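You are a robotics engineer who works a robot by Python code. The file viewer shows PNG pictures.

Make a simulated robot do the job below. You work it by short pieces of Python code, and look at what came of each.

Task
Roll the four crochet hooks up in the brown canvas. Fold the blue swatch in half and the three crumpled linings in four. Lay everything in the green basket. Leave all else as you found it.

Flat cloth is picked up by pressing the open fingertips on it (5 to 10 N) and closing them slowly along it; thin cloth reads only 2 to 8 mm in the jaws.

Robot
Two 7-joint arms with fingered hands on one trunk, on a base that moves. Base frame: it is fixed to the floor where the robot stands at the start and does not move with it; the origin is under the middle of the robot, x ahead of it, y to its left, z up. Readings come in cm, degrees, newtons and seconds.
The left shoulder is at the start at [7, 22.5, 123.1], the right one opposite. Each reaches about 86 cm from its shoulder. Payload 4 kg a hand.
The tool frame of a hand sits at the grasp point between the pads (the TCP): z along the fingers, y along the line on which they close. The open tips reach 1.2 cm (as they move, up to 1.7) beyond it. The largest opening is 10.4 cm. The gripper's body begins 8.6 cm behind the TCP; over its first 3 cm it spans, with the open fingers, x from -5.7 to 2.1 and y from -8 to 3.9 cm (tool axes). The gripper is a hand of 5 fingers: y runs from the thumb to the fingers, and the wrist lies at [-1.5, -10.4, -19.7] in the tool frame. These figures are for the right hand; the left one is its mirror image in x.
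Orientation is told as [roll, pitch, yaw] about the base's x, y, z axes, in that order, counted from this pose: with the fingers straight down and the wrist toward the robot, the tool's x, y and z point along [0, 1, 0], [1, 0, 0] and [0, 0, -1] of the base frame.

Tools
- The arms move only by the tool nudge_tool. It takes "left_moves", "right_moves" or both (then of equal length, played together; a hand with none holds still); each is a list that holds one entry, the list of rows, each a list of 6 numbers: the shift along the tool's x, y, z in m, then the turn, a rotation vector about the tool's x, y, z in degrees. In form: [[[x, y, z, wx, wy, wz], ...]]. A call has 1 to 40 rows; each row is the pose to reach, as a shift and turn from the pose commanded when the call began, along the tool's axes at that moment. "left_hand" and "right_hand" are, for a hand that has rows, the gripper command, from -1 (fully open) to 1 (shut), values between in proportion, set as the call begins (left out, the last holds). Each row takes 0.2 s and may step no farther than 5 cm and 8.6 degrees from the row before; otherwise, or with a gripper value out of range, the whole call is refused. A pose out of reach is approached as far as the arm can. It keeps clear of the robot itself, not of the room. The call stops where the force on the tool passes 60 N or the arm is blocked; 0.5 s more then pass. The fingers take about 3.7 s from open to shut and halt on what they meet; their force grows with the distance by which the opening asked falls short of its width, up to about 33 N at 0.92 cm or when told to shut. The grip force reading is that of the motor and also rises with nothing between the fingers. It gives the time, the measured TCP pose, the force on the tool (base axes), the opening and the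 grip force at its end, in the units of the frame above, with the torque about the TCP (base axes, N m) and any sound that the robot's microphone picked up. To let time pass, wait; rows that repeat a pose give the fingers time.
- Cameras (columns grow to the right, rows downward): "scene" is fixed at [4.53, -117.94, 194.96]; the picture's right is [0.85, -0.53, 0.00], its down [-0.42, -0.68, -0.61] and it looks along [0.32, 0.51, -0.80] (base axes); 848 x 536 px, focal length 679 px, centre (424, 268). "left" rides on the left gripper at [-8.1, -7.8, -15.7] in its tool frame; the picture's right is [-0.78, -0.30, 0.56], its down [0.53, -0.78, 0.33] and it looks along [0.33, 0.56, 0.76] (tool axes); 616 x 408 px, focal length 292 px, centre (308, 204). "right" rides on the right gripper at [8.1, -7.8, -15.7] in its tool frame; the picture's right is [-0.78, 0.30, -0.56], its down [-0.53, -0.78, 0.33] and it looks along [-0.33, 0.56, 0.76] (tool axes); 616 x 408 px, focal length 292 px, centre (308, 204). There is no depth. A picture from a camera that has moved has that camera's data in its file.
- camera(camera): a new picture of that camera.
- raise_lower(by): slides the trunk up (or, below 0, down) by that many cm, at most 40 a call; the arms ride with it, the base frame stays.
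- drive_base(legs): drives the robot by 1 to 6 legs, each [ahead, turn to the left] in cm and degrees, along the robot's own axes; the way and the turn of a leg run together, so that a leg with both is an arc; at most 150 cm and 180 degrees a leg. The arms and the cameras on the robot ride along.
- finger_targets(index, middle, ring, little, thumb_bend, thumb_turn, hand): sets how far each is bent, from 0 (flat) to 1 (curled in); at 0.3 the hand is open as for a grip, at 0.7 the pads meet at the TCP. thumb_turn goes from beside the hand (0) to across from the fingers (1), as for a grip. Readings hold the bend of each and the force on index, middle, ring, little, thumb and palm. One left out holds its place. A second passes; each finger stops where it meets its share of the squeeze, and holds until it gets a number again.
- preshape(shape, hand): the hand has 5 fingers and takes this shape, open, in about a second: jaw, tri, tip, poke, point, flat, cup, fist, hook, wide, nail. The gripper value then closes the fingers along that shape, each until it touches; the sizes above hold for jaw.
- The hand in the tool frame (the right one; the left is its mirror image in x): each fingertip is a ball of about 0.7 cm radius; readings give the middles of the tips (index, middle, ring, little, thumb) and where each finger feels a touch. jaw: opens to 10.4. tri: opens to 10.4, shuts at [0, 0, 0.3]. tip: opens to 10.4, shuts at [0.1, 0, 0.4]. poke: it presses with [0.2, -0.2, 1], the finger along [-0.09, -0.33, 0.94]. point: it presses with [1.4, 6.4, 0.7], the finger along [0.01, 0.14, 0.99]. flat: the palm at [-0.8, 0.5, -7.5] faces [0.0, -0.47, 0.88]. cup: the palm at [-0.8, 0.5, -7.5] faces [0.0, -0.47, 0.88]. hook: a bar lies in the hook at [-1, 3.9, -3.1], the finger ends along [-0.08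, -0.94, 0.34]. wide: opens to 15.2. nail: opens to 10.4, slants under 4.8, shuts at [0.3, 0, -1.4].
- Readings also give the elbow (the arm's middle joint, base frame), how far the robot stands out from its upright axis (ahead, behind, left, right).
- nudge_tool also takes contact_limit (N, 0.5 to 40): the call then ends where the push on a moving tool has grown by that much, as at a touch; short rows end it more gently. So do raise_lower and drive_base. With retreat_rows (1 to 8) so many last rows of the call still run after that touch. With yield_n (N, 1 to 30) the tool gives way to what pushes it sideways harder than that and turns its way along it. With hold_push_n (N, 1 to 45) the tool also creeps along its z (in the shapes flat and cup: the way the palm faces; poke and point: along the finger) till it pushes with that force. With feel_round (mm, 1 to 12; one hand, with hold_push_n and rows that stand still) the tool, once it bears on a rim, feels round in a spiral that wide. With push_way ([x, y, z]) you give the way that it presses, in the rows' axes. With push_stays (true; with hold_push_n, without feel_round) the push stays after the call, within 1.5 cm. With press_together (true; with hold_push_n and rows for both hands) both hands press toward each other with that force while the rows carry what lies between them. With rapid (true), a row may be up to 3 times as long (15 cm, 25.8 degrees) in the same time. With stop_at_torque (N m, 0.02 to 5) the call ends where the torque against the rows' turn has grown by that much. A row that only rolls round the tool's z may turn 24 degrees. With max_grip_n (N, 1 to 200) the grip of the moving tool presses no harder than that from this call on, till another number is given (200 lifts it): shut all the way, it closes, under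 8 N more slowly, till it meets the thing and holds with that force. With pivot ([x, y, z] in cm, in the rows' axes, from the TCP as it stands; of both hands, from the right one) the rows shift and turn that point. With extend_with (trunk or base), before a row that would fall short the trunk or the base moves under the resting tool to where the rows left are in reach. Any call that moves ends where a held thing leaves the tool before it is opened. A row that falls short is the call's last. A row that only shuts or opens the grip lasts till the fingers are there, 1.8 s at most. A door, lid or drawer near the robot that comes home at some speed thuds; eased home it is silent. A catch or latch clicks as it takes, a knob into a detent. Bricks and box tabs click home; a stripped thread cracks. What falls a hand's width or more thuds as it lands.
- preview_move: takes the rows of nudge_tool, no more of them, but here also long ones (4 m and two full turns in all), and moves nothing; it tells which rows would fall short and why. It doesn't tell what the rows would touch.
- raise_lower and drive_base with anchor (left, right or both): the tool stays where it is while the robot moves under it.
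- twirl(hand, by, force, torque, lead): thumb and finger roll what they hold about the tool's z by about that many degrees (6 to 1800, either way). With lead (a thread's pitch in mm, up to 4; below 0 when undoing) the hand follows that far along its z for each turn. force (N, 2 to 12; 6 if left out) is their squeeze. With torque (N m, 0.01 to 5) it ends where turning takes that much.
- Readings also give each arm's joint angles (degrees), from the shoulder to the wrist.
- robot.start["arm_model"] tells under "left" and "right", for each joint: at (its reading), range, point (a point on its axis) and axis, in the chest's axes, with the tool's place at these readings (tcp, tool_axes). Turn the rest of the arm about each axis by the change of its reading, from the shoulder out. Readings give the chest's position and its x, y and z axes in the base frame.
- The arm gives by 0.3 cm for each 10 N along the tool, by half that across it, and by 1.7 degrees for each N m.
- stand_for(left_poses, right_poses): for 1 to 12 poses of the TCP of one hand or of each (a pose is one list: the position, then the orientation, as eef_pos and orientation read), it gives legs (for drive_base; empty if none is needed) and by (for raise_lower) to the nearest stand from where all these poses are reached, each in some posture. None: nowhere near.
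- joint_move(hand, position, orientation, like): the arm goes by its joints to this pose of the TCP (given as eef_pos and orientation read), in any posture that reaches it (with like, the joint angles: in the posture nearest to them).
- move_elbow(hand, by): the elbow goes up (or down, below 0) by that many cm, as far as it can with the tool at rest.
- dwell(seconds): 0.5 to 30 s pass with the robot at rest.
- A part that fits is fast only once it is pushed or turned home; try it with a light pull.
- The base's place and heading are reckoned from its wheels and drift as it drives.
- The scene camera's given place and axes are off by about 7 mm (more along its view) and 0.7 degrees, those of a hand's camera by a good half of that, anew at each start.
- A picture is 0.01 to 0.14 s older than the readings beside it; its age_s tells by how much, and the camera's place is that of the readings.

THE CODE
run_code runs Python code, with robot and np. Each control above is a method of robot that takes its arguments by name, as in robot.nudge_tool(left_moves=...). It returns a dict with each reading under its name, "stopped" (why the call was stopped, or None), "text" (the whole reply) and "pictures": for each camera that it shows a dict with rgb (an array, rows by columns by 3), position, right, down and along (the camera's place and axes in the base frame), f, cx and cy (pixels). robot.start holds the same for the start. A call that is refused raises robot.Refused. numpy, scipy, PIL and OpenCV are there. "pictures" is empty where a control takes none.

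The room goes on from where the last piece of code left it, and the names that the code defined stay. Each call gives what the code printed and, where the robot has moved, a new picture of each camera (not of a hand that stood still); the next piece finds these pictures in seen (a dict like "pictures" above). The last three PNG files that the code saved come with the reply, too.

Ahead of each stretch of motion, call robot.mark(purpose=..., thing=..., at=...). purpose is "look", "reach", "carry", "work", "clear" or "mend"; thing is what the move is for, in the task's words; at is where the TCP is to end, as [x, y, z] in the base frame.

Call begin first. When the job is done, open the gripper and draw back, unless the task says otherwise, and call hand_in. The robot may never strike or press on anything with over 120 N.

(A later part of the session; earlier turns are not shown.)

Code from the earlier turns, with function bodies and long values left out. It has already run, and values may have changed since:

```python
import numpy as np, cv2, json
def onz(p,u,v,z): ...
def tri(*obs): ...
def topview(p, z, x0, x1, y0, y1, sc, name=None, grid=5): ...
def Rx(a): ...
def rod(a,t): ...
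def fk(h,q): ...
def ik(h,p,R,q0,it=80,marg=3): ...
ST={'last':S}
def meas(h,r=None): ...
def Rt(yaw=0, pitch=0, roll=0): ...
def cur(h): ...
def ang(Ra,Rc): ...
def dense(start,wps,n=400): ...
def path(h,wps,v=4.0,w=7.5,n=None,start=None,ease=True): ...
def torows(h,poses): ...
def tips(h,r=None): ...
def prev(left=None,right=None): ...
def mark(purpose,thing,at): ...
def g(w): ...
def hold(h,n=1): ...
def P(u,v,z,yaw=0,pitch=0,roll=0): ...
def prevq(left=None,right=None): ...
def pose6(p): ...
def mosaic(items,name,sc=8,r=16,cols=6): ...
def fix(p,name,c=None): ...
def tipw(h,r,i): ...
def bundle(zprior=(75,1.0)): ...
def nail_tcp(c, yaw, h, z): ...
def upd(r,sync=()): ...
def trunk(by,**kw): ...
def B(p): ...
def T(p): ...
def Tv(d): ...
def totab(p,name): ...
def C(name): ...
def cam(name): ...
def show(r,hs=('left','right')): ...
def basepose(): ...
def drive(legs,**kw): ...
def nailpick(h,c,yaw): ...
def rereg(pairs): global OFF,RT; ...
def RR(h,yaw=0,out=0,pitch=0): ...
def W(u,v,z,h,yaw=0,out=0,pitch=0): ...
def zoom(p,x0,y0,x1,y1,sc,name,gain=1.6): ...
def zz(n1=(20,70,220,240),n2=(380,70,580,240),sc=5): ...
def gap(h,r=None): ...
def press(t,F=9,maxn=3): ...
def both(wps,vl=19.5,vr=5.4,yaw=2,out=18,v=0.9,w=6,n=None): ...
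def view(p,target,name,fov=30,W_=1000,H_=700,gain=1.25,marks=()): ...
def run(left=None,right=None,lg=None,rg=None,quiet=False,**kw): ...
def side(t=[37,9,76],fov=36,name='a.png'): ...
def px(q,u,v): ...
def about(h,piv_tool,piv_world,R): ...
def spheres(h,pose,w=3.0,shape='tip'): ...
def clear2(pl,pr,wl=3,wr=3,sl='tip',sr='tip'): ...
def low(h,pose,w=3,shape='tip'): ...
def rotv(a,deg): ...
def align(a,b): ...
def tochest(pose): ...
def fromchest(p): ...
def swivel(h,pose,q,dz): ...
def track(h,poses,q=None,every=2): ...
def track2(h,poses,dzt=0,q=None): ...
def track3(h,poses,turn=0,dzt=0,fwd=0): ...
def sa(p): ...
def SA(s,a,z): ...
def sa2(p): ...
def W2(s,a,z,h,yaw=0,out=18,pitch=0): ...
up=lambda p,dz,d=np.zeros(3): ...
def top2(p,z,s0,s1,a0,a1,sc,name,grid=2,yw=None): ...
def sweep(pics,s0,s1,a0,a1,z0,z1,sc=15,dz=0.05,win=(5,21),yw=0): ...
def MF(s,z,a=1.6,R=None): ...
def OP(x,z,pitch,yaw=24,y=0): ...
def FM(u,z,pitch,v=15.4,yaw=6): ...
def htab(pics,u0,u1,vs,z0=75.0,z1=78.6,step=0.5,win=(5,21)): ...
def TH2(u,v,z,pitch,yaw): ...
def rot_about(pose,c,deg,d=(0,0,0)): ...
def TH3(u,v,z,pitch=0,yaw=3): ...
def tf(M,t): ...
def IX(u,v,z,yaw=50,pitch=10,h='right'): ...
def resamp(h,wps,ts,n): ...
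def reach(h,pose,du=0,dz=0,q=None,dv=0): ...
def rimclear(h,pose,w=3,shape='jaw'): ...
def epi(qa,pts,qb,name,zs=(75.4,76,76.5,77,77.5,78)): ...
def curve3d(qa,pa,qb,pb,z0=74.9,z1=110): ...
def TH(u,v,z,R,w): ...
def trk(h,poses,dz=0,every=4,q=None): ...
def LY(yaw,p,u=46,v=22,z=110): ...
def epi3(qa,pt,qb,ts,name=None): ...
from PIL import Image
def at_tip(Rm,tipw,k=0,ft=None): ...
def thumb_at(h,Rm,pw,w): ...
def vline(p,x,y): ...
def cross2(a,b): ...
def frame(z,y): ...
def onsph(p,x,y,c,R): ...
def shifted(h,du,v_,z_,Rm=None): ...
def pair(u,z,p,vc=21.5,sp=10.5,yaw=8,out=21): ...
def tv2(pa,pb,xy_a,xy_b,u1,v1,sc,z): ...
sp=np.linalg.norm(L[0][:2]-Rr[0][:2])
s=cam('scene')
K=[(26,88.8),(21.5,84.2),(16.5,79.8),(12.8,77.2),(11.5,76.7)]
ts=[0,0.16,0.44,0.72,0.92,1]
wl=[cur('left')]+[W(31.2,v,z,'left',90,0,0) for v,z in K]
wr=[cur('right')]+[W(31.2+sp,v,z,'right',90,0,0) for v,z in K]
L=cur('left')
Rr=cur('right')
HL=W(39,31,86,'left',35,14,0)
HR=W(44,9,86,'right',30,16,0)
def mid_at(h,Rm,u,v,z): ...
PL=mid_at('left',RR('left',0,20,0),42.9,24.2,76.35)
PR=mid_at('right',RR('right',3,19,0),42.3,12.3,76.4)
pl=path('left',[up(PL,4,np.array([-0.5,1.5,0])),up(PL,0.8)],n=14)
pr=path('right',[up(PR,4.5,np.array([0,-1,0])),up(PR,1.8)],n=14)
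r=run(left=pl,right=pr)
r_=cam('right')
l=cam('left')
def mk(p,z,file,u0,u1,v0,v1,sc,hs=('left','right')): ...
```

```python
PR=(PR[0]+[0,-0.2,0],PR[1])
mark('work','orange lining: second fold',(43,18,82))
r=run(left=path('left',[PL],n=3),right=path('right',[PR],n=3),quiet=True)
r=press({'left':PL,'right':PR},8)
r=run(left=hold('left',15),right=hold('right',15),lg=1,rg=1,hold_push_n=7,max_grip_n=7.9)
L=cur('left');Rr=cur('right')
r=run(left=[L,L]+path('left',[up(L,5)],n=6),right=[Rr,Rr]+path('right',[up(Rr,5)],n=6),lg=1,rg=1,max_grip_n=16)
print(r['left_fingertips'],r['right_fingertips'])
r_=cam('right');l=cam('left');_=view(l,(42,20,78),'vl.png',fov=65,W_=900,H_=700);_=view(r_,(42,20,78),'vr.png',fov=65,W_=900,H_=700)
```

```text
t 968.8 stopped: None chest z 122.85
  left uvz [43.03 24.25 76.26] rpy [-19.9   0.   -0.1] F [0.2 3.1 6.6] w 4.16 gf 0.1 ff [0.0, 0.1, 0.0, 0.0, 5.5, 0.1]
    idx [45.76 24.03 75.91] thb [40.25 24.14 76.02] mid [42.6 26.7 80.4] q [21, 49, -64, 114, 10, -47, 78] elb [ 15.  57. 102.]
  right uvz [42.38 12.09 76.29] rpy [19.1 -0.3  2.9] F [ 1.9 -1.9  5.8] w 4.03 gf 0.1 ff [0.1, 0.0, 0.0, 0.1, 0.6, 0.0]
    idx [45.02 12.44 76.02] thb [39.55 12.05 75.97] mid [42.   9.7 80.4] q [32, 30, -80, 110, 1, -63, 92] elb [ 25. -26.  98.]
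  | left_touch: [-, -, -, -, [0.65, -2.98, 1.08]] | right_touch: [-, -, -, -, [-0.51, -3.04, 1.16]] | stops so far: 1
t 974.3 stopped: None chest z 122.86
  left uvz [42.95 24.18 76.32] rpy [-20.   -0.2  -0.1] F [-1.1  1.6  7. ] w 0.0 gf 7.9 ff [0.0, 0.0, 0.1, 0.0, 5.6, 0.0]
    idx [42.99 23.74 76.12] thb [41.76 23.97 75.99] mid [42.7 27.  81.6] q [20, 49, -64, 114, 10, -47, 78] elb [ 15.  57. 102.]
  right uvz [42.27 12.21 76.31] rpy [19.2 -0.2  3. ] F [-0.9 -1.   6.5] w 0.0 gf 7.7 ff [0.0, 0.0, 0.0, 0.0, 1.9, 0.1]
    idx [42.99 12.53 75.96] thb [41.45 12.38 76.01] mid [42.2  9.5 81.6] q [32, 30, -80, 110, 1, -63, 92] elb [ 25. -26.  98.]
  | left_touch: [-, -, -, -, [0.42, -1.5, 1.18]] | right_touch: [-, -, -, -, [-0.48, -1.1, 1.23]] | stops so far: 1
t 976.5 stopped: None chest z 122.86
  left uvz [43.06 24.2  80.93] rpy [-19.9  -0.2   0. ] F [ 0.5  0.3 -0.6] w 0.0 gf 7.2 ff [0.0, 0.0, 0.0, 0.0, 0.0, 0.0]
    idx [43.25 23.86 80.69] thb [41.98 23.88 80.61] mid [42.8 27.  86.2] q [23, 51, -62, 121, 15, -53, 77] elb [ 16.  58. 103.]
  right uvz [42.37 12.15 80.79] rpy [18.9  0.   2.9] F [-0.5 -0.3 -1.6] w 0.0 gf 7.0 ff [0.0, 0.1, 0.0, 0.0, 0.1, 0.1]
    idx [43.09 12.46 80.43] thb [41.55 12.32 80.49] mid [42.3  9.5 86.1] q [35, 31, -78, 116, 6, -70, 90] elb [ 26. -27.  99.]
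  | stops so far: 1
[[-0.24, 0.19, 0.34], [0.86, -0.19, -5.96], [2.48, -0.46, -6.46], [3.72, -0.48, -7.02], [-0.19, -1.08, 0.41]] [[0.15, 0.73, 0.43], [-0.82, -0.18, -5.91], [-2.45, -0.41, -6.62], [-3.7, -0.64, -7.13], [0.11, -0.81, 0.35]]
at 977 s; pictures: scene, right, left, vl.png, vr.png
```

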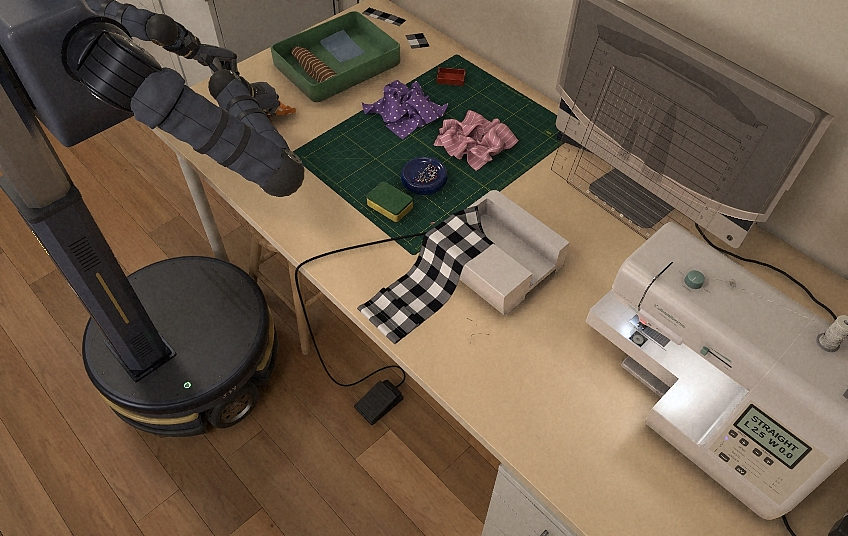

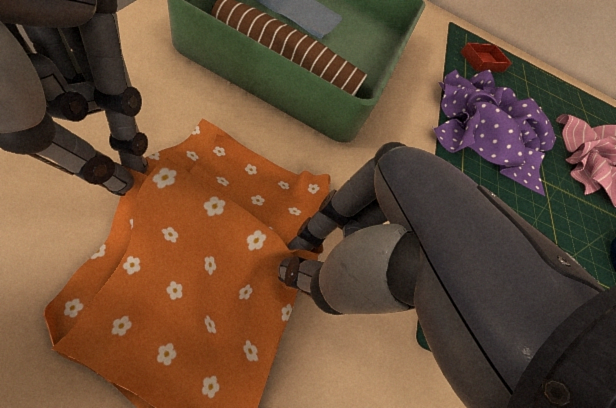

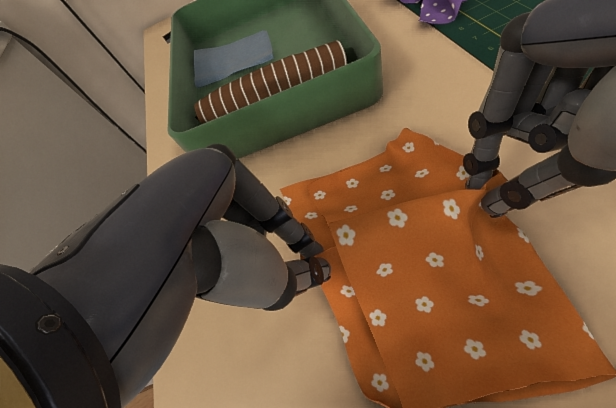

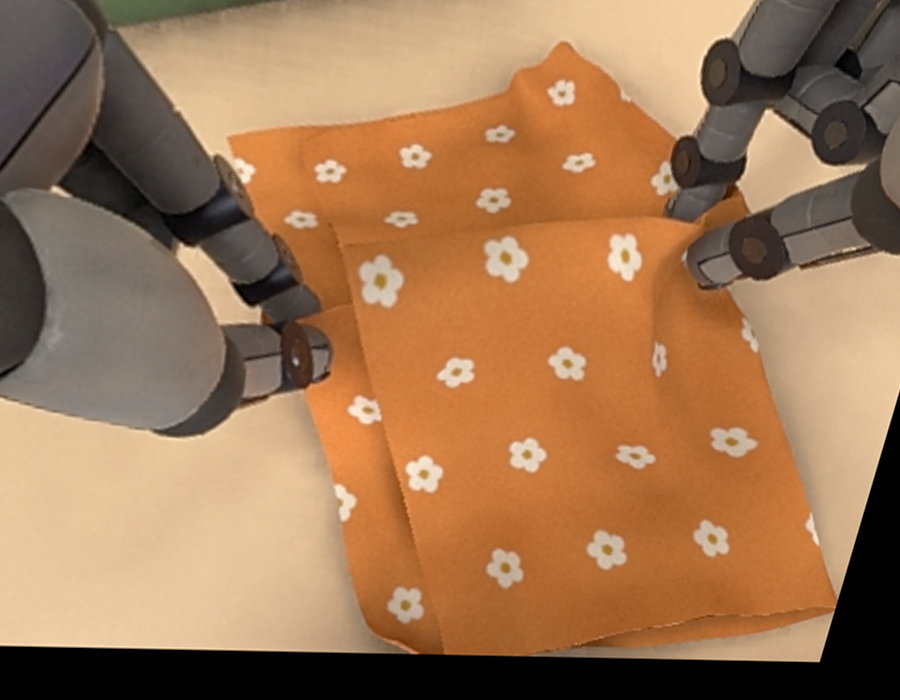

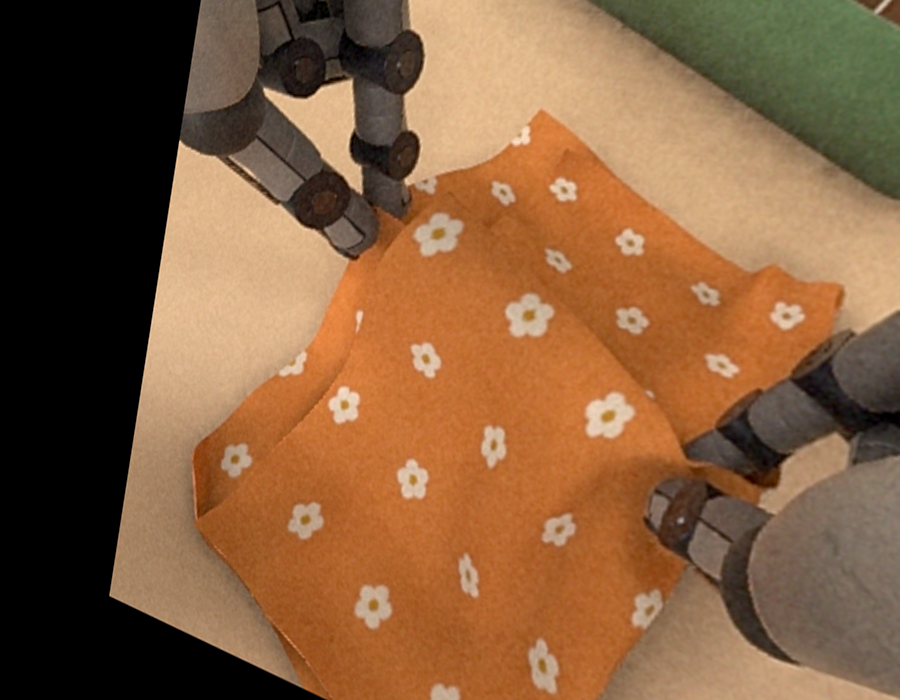

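```python
def pair(u,z,p,vc=21.5,sp=12.0,yaw=5,out=19,du=0.0):
    return W(u+du/2,vc+sp/2,z,'left',yaw,out,p),W(u-du/2,vc-sp/2,z,'right',yaw,out,p)
mark('carry','orange lining',(73,21.5,80.5))
keys=[dict(u=43.5,z=88,p=0,vc=18.8,du=0.5,yaw=2,out=20),dict(u=48,z=95.5,p=-3,vc=20.3,du=0.3,yaw=4,out=20),dict(u=62,z=99.5,p=-15),dict(u=74,z=100.5,p=-28),dict(u=82,z=100.5,p=-36)]
ts=[0,0.17,0.36,0.6,0.82,1.0]
pl=resamp('left',[cur('left')]+[pair(**k)[0] for k in keys],ts,32);pr=resamp('right',[cur('right')]+[pair(**k)[1] for k in keys],ts,32)
print(min(clear2(a,b,0,0)[0] for a,b in zip(pl,pr)));trk('left',pl,every=16);trk('right',pr,every=16)
r=run(left=pl,right=pr,lg=1,rg=1)
s=cam('scene');l=cam('left');r_=cam('right')
_=view(s,(82,21,88),'sv.png',fov=16)
vl=view(l,(82,21,94),'vl.png',fov=60,W_=900,H_=700);vr=view(r_,(82,21,94),'vr.png',fov=60,W_=900,H_=700)
```

```text
1.6
0 [ 24  52 -62 122  16 -54  77] err 0.0 elb(chest) [ 17.  47. -20.] wr [ 32.  21. -23.]
16 [ 49  51 -54 113  43 -55  55] err 0.0 elb(chest) [ 25.  47. -14.] wr [45. 24. -8.]
31 [ 63  26 -61  58  45 -17  29] err 0.0 elb(chest) [ 35.  35. -13.] wr [ 63.  24. -13.]
0 [ 35  31 -78 117   6 -71  89] err 0.0 elb(chest) [ 24. -38. -24.] wr [ 31.  -8. -23.]
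16 [ 57  23 -66 106  23 -73  75] err 0.0 elb(chest) [ 34. -34. -16.] wr [44. -5. -8.]
31 [ 66   6 -65  51   6 -27  68] err 0.0 elb(chest) [ 37. -24. -13.] wr [ 63.  -6. -13.]
t 984.1 stopped: None chest z 122.82
  left uvz [ 81.98  27.48 100.58] rpy [-15.1 -35.9  -6.2] F [-1.6 -0.1  0.5] w 0.0 gf 7.4 ff [0.0, 0.0, 0.1, 0.0, 0.0, 0.1]
    idx [ 82.15  27.2  100.45] thb [81.21 27.41 99.67] mid [ 78.9  30.2 104.9] q [64, 26, -61, 58, 44, -17, 31] elb [ 34.  47. 110.]
  right uvz [ 82.    15.52 100.47] rpy [ 15.4 -35.7   6.3] F [-0.4  0.8 -2.6] w 0.0 gf 7.1 ff [0.1, 0.1, 0.0, 0.0, 0.0, 0.1]
    idx [ 82.88  15.78 100.65] thb [81.63 15.7  99.72] mid [ 78.9  12.8 104.8] q [66, 6, -65, 51, 6, -28, 68] elb [ 39. -12. 110.]
  | stops so far: 1
at 985 s; pictures: scene, right, left, sv.png, vl.png, vr.png
```

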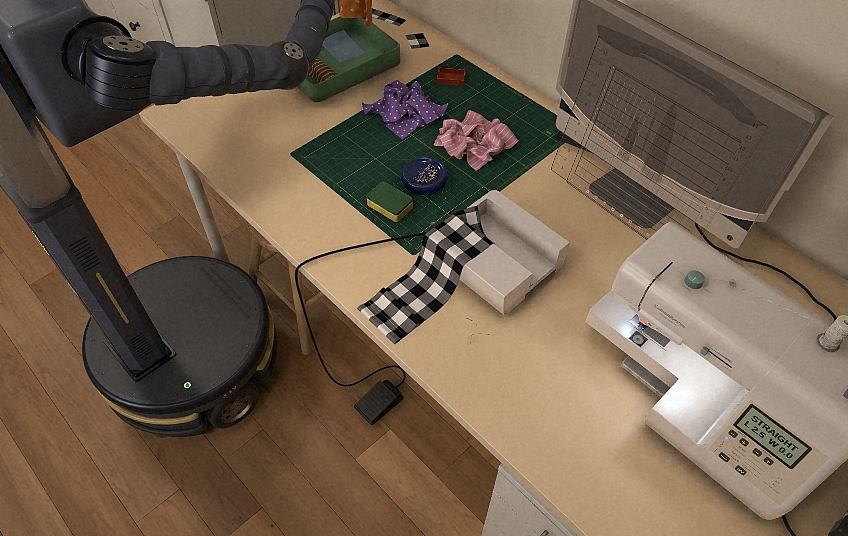

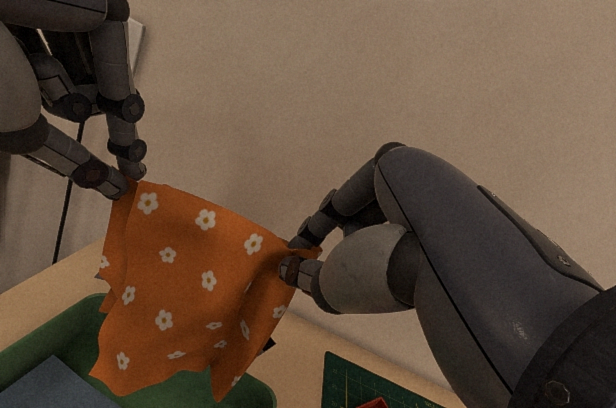

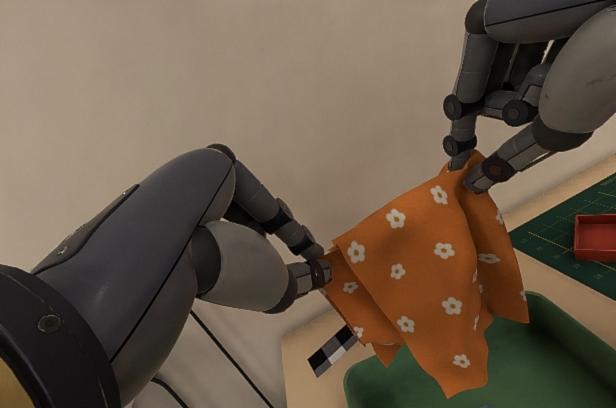

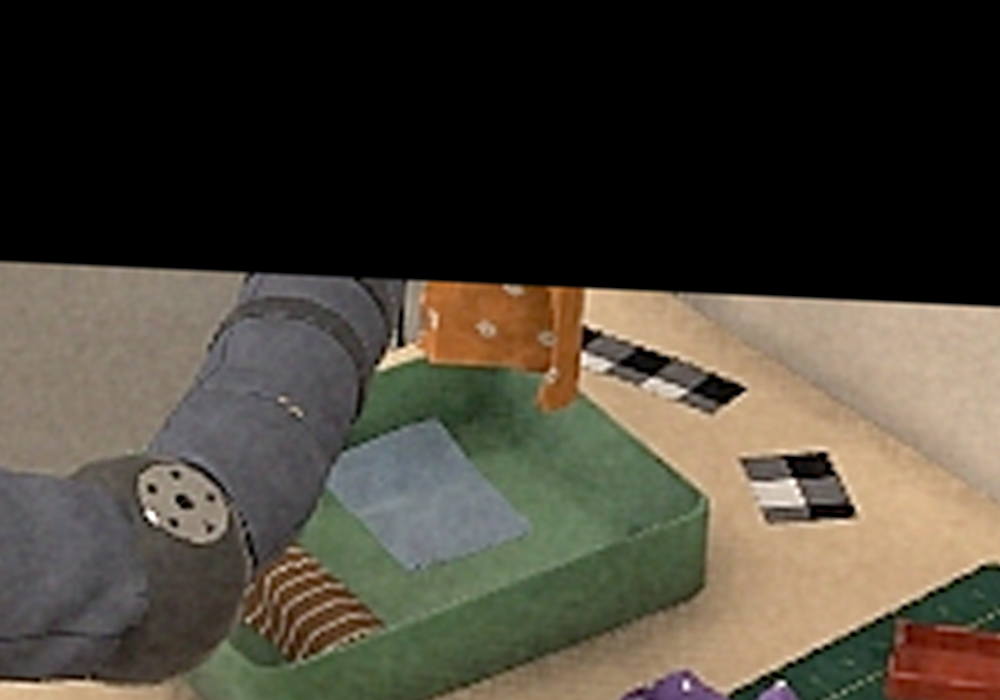

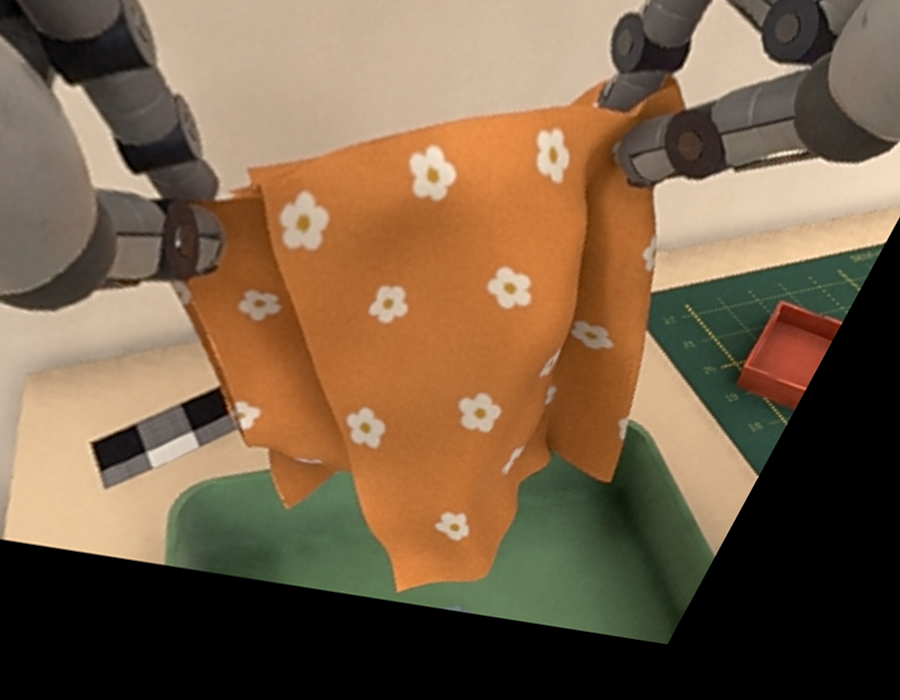

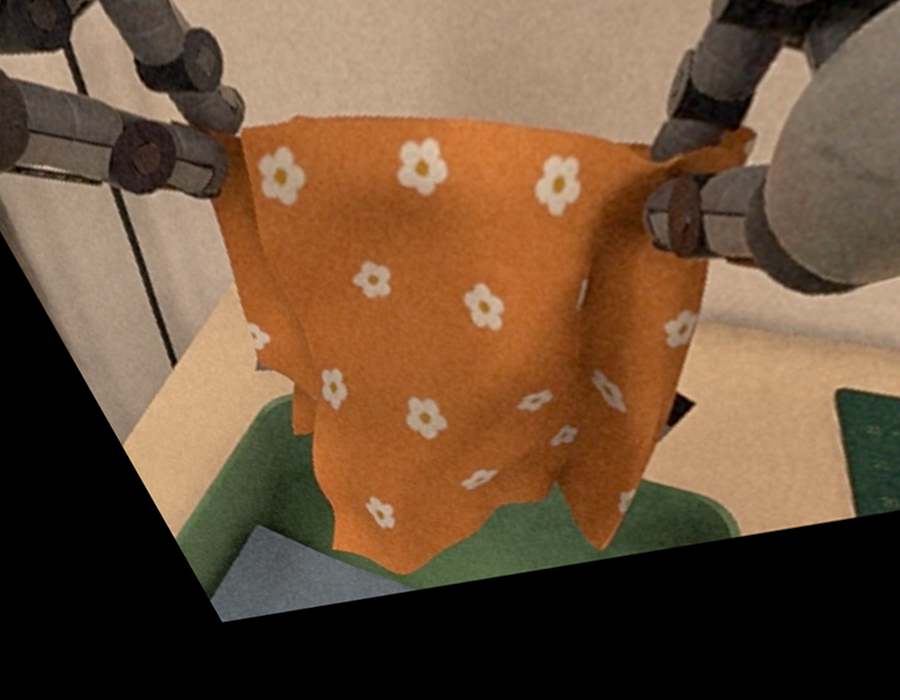

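```python
for n,a,b in [('outer near corner',(398,590),(334,548)),('outer bottom',(487,578),(405,573)),('closed near',(610,482),(603,548)),('fl low',(452,526),(380,513)),('fl',(366,427),(333,386)),('fl',(480,412),(426,416)),('inner fl',(246,414),(258,336)),('inner kink',(248,446),(258,366)),('far corner',(288,506),(294,432)),('fl r',(590,335),(608,390)),('fl p',(512,461),(479,480)),('top L',(304,221),(281,175)),('top M',(432,174),(421,166)),('fl edge',(624,429),(626,502)),('notch',(550,450),(556,484))]:
    print(n,tri((vl,*a),(vr,*b)))
sv=view(s,(82,21,88),None,fov=16)
for p in [(428,360),(543,408),(578,395),(555,372)]:
    print([onz(sv,*p,z).round(1) for z in (86,88,90)])
```

```text
outer near corner (array([78.11, 23.75, 88.24]), [0.07, 0.07])
outer bottom (array([77.36, 21.17, 89.04]), [0.11, 0.11])
closed near (array([80.55, 15.57, 87.75]), [0.09, 0.09])
fl low (array([78.07, 22.04, 90.92]), [0.03, 0.03])
fl (array([80.13, 23.95, 93.54]), [0.05, 0.05])
fl (array([79.22, 20.93, 94.17]), [0.02, 0.02])
inner fl (array([81.92, 27.17, 93.11]), [0.04, 0.04])
inner kink (array([81.79, 27.33, 91.88]), [0.03, 0.03])
far corner (array([81.83, 26.6 , 88.67]), [0.09, 0.09])
fl r (array([82.12, 16.37, 93.42]), [0.01, 0.01])
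fl p (array([79.95, 19.58, 90.84]), [0.04, 0.04])
top L (array([80.75, 24.77, 99.96]), [0.01, 0.01])
top M (array([ 81.54,  21.57, 100.24]), [0.01, 0.01])
fl edge (array([80.91, 15.21, 89.99]), [0.04, 0.04])
notch (array([81.92, 17.4 , 88.61]), [0.16, 0.16])
[array([79.9, 25.1, 86. ]), array([78.1, 22.5, 88. ]), array([76.3, 19.9, 90. ])]
[array([82.2, 17.2, 86. ]), array([80.4, 14.8, 88. ]), array([78.6, 12.3, 90. ])]
[array([84.6, 17.1, 86. ]), array([82.7, 14.7, 88. ]), array([80.9, 12.2, 90. ])]
[array([85. , 19.8, 86. ]), array([83.1, 17.3, 88. ]), array([81.2, 14.8, 90. ])]
at 985 s; pictures: none, as the robot has not moved
```

```python
for a in [(85,88.5,-45),(86,88.5,-48),(87,88.5,-52),(87.5,88,-55),(81,86.8,-42),(76.5,83.8,-32),(72,80.8,-18),(71,80.6,-12)]:
    L,Rr=pair(*a);print(a,reach('left',L,dz=-10)[:2],reach('right',Rr,dz=-10)[:2],rimclear('left',L,0,'tip'),rimclear('right',Rr,0,'tip'),clear2(L,Rr,0,0)[0])
```

```text
(85, 88.5, -45) ([64, 20, -66, 43, 43, 1, 30], 0.0) ([61, -4, -47, 34, -33, -11, 82], 0.0) 6.9 7.0 2.2
(86, 88.5, -48) ([66, 18, -69, 37, 43, 7, 32], 0.0) ([59, -16, 0, 25, -78, 2, 79], 0.0) 6.6 6.5 2.2
(87, 88.5, -52) ([67, 13, -71, 27, 40, 16, 35], 0.0) ([68, -17, 45, 7, -63, 16, 20], 0.3) 5.8 6.1 2.2
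(87.5, 88, -55) ([68, 7, -72, 14, 36, 24, 40], 0.0) ([67, -19, 57, 9, -76, 20, 20], 1.4) 4.3 4.6 2.2
(81, 86.8, -42) ([54, 25, -53, 59, 30, -9, 34], 0.0) ([57, 5, -58, 52, -18, -23, 78], 0.0) 5.7 5.6 2.2
(76.5, 83.8, -32) ([52, 30, -55, 69, 32, -21, 39], 0.0) ([56, 10, -64, 63, -1, -33, 72], 0.0) 3.9 3.7 2.2
(72, 80.8, -18) ([53, 34, -60, 75, 44, -33, 38], 0.0) ([58, 13, -68, 69, 18, -43, 67], 0.0) 1.1 1.1 2.2
(71, 80.6, -12) ([56, 34, -62, 75, 50, -38, 37], 0.0) ([60, 13, -70, 69, 28, -47, 64], 0.0) 0.9 0.9 2.2
at 985 s; pictures: none, as the robot has not moved
```

```python
r=trunk(-10)
keys=[(84.3,89.6,-43),(84.8,87.8,-44),(82,87.2,-42),(78.5,86.3,-37)]
ts=[0,0.25,0.45,0.7,1.0]
pl=resamp('left',[cur('left')]+[pair(*k)[0] for k in keys],ts,14);pr=resamp('right',[cur('right')]+[pair(*k)[1] for k in keys],ts,14)
r=run(left=pl,right=pr)
s=cam('scene');l=cam('left');r_=cam('right')
_=view(s,(80,21,80),'sv.png',fov=12)
vl=view(l,(79,21,81),'vl.png',fov=60,W_=900,H_=700);vr=view(r_,(79,21,81),'vr.png',fov=60,W_=900,H_=700)
```

```text
t 989.7 stopped: None chest z 112.86
  left uvz [78.44 27.51 86.4 ] rpy [-14.6 -37.1  -6.4] F [1.5 0.9 0.8] w 0.0 gf 7.5 ff [0.0, 0.0, 0.0, 0.0, 0.1, 0.0]
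    idx [78.61 27.23 86.28] thb [77.68 27.44 85.47] mid [75.2 30.2 90.7] q [50, 26, -46, 67, 33, -19, 28] elb [31. 47. 94.]
  right uvz [78.44 15.46 86.34] rpy [ 15.1 -36.8   6.5] F [ 0.7  1.9 -2.7] w 0.0 gf 7.0 ff [0.1, 0.0, 0.1, 0.0, 0.0, 0.0]
    idx [79.36 15.78 86.48] thb [78.08 15.64 85.58] mid [75.3 12.8 90.6] q [58, 9, -64, 61, -6, -30, 76] elb [ 37. -14.  96.]
  | stops so far: 1
at 990 s; pictures: scene, right, left, sv.png, vl.png, vr.png
```

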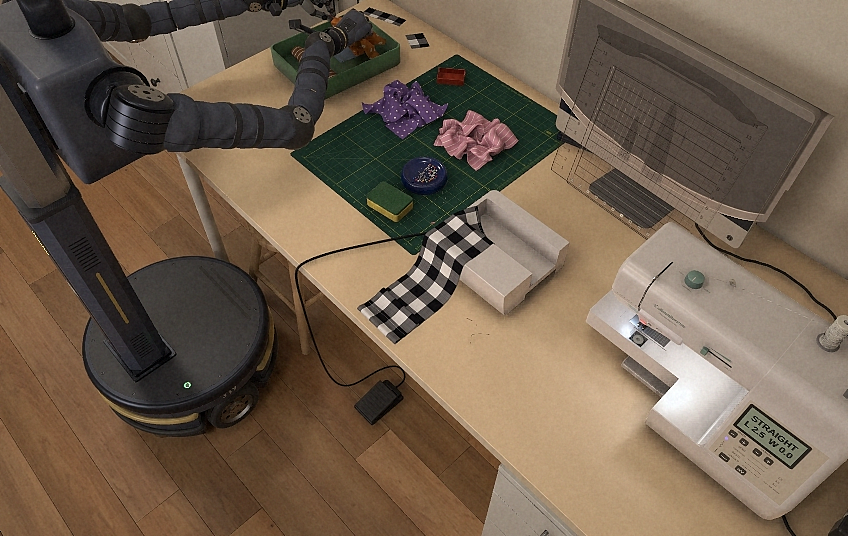

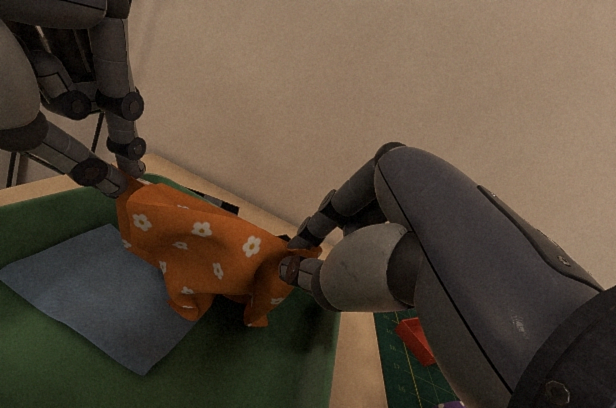

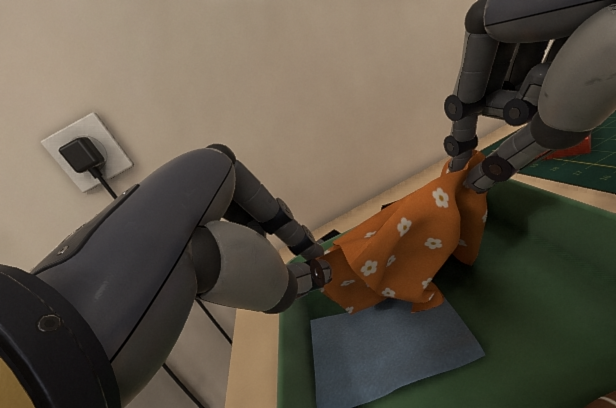

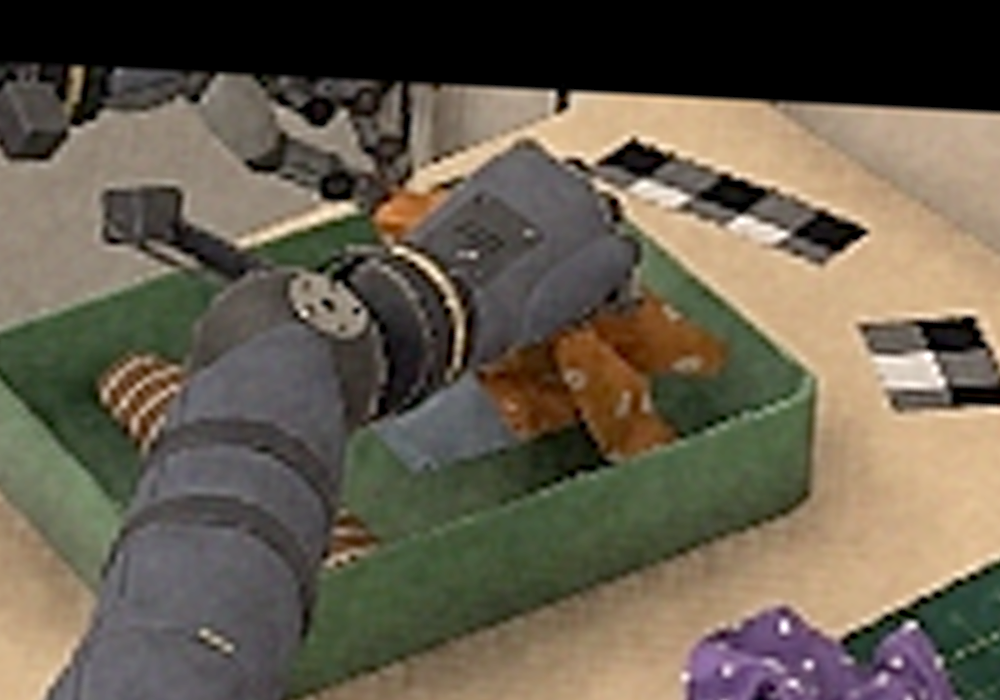

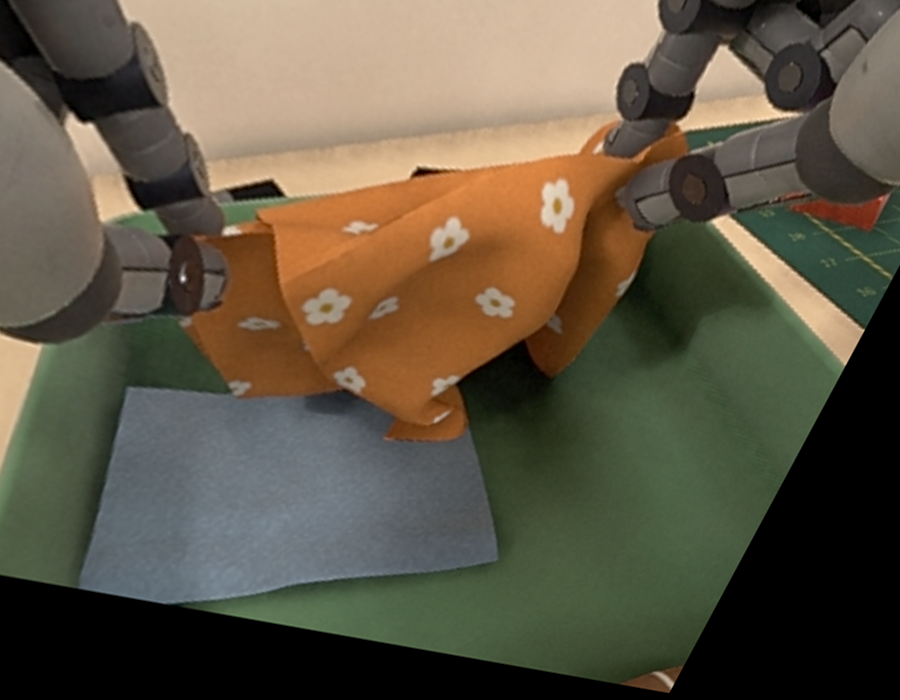

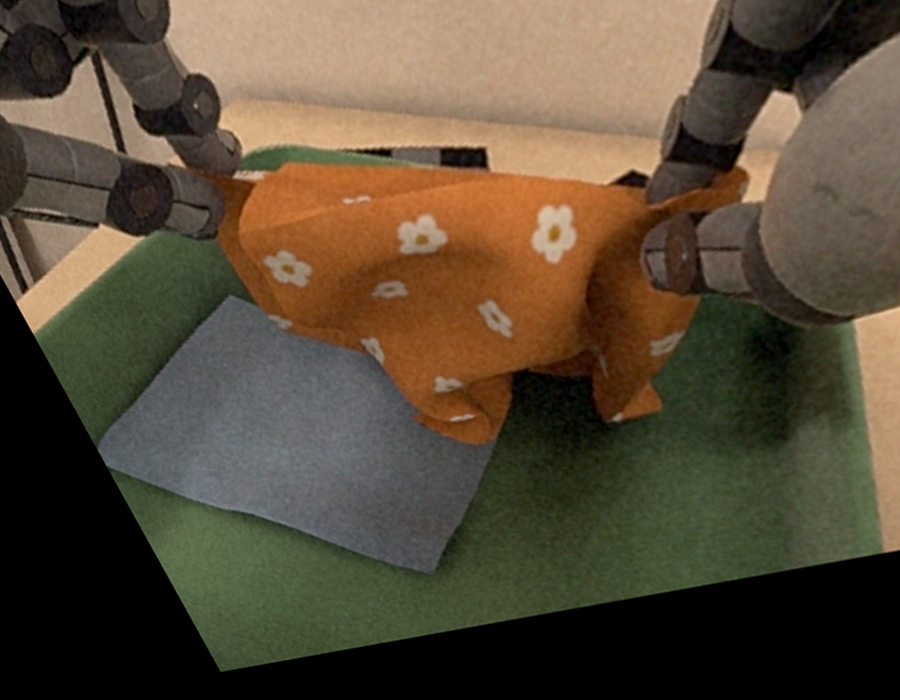

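```python
print(tri((vl,388,437),(vr,417,418)),tri((vl,327,306),(vr,288,268)),tri((vl,449,239),(vr,421,235)),tri((vl,358,228),(vr,356,201)))
def tilt(pr_,deg,c=None):
    L,Rr=pr_;c=(L[0]+Rr[0])/2 if c is None else c;M=Rx(-deg)
    return (c+M@(L[0]-c),M@L[1]),(c+M@(Rr[0]-c),M@Rr[1])
for dg in (0,25,40,50):
    L,Rr=tilt(pair(48,96,0,vc=19),dg);print(dg,L[0].round(1),Rr[0].round(1),reach('left',L,dz=10),reach('right',Rr,dz=10))
```

```text
(array([81.02, 22.7 , 75.91]), [0.0, 0.0]) (array([76.92, 24.52, 84.59]), [0.03, 0.03]) (array([77.69, 21.37, 85.52]), [0.01, 0.01]) (array([78.88, 23.4 , 85.47]), [0.01, 0.01])
0 [48. 25. 96.] [48. 13. 96.] ([31, 45, -38, 127, 42, -76, 55], 0.0, [21.0, 45.0, -20.0]) ([51, 28, -66, 121, 29, -84, 80], 0.0, [31.0, -36.0, -18.0])
25 [48.  24.4 93.5] [48.  13.6 98.5] ([19, 55, -37, 119, 59, -39, 51], 0.0, [15.0, 49.0, -18.0]) ([62, 12, -70, 112, 30, -111, 72], 0.0, [36.0, -28.0, -15.0])
40 [48.  23.6 92.1] [48.  14.4 99.9] ([19, 57, -45, 112, 87, -19, 31], 0.0, [15.0, 49.0, -18.0]) ([82, 5, -88, 103, 47, -112, 80], 0.0, [40.0, -23.0, -5.0])
50 [48.  22.9 91.4] [ 48.   15.1 100.6] ([12, 51, -38, 106, 116, -20, 1], 0.0, [13.0, 47.0, -21.0]) ([90, -2, -97, 95, 56, -112, 80], 0.0, [40.0, -19.0, -0.0])
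at 990 s; pictures: none, as the robot has not moved
```

```python
mark('mend','orange lining: rest it on the table to grip both layers',(46,20,77.6))
r=trunk(10)
keys=[dict(u=70,z=99.5,p=-26),dict(u=55,z=98.5,p=-10,vc=20.5),dict(u=41,z=93.5,p=0,vc=20),dict(u=34.5,z=90.5,p=4,vc=20)]
ts=[0,0.2,0.5,0.8,1.0]
pl=resamp('left',[cur('left')]+[pair(**k)[0] for k in keys],ts,26);pr=resamp('right',[cur('right')]+[pair(**k)[1] for k in keys],ts,26)
trk('left',pl,every=13);trk('right',pr,every=13)
r=run(left=pl,right=pr)
l=cam('left');r_=cam('right')
vl=view(l,(34,20,84),'vl.png',fov=60,W_=900,H_=700);vr=view(r_,(34,20,84),'vr.png',fov=60,W_=900,H_=700)
```

```text
0 [ 49  27 -46  70  34 -22  29] err 0.0 elb(chest) [ 31.  36. -18.] wr [ 59.  24. -17.]
13 [ 36  48 -41 123  40 -66  54] err 0.0 elb(chest) [ 22.  46. -18.] wr [40. 23. -8.]
25 [ 23  65 -54 141  34 -60  72] err 1.5 elb(chest) [ 14.  52. -14.] wr [ 28.  24. -14.]
0 [ 59  11 -66  64  -3 -33  76] err 0.0 elb(chest) [ 36. -27. -16.] wr [ 58.  -6. -17.]
13 [ 55  26 -68 116  24 -79  79] err 0.0 elb(chest) [ 33. -35. -17.] wr [39. -6. -8.]
25 [ 40  27 -78 136  14 -93  93] err 0.0 elb(chest) [ 27. -36. -23.] wr [ 25.  -6. -13.]
!! off by 0.77 left
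t 998.2 stopped: None chest z 122.96
  left uvz [35.24 25.93 90.7 ] rpy [-19.4   3.5  -4.9] F [1.1 1.9 1.9] w 0.0 gf 7.0 ff [0.0, 0.0, 0.0, 0.0, 0.1, 0.1]
    idx [35.3  25.65 90.49] thb [34.04 25.88 90.42] mid [35.6 28.7 96. ] q [12, 60, -42, 144, 30, -67, 68] elb [ 11.  61. 106.]
  right uvz [34.48 13.92 90.6 ] rpy [19.4  3.8  4.9] F [ 1.7 -1.5 -1.5] w 0.0 gf 7.5 ff [0.0, 0.1, 0.0, 0.0, 0.0, 0.0]
    idx [35.27 14.24 90.1 ] thb [33.81 13.96 90.28] mid [34.9 11.2 95.9] q [40, 27, -78, 136, 14, -93, 93] elb [ 28. -24. 100.]
  | left hand out of reach, approached as far as the arm can: row 26 (row 26: joint 4 at its end (1 is at the shoulder); short by 0.8 cm and 0.0 degrees) | stops so far: 1
at 999 s; pictures: scene, right, left, vl.png, vr.png
```

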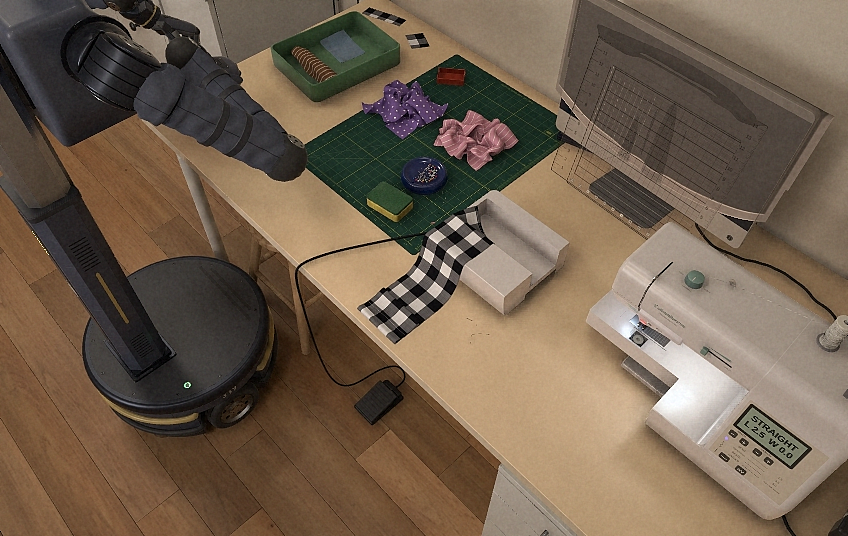

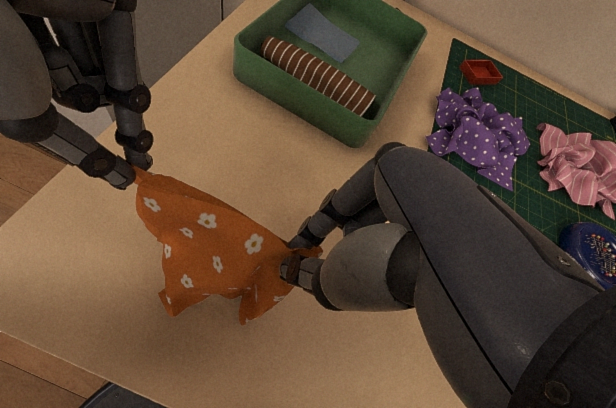

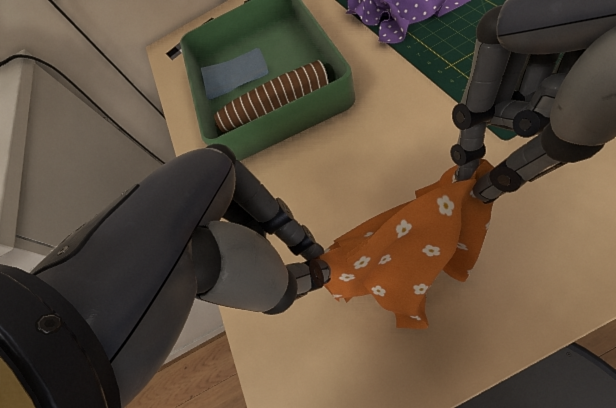

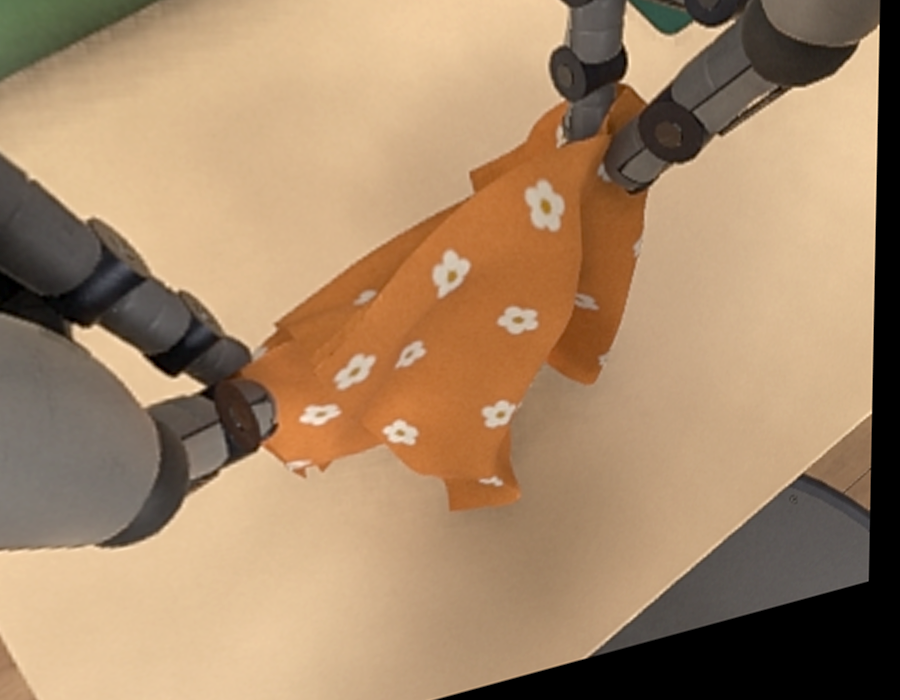

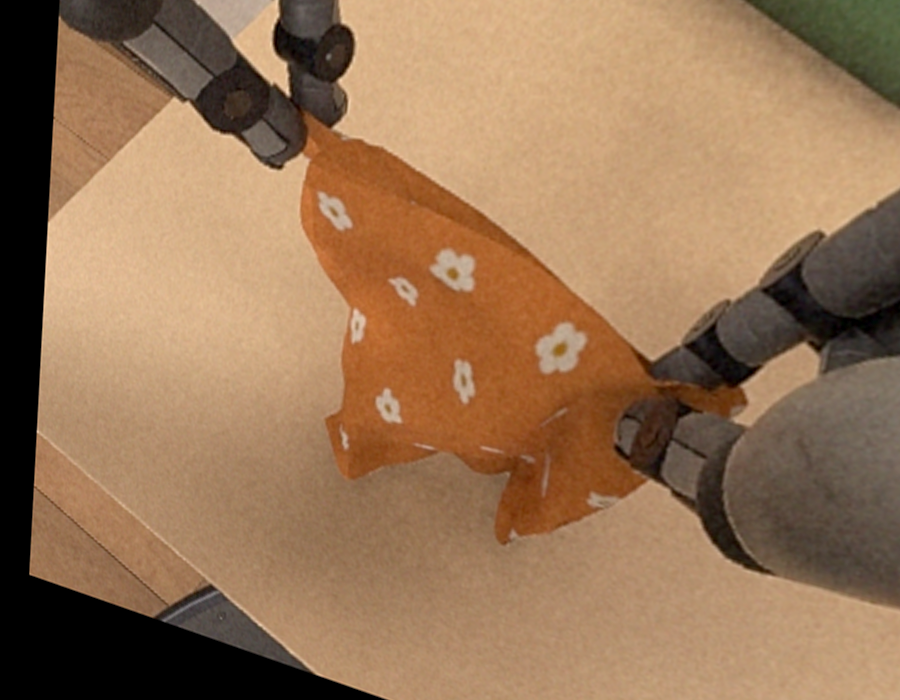

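```python
keys=[dict(u=36.5,z=88.2,p=4,vc=20),dict(u=41,z=86,p=5,vc=20),dict(u=45.5,z=81.5,p=6,vc=20),dict(u=49.5,z=78.3,p=6,vc=20)]
ts=[0,0.16,0.42,0.74,1.0]
pl=resamp('left',[cur('left')]+[pair(**k)[0] for k in keys],ts,18);pr=resamp('right',[cur('right')]+[pair(**k)[1] for k in keys],ts,18)
r=run(left=pl,right=pr)
l=cam('left');r_=cam('right')
vl=view(l,(44,20,77),'vl.png',fov=60,W_=900,H_=700);vr=view(r_,(44,20,77),'vr.png',fov=60,W_=900,H_=700)
```

```text
t 1002.7 stopped: None chest z 122.88
  left uvz [49.62 26.06 78.44] rpy [-19.    5.5  -5. ] F [-1.3  0.9 -0.7] w 0.0 gf 7.2 ff [0.1, 0.0, 0.0, 0.0, 0.0, 0.1]
    idx [49.67 25.78 78.23] thb [48.41 26.02 78.2 ] mid [50.2 28.8 83.8] q [24, 42, -49, 103, 36, -53, 48] elb [ 18.  54. 100.]
  right uvz [49.45 13.96 78.39] rpy [19.6  6.   5.1] F [ 0.6 -0.7 -1.6] w 0.0 gf 7.2 ff [0.0, 0.1, 0.0, 0.1, 0.0, 0.0]
    idx [50.22 14.29 77.86] thb [48.77 14.   78.1 ] mid [50.1 11.3 83.7] q [42, 25, -76, 98, 22, -60, 80] elb [ 30. -23. 101.]
  | stops so far: 1
at 1003 s; pictures: scene, right, left, vl.png, vr.png
```

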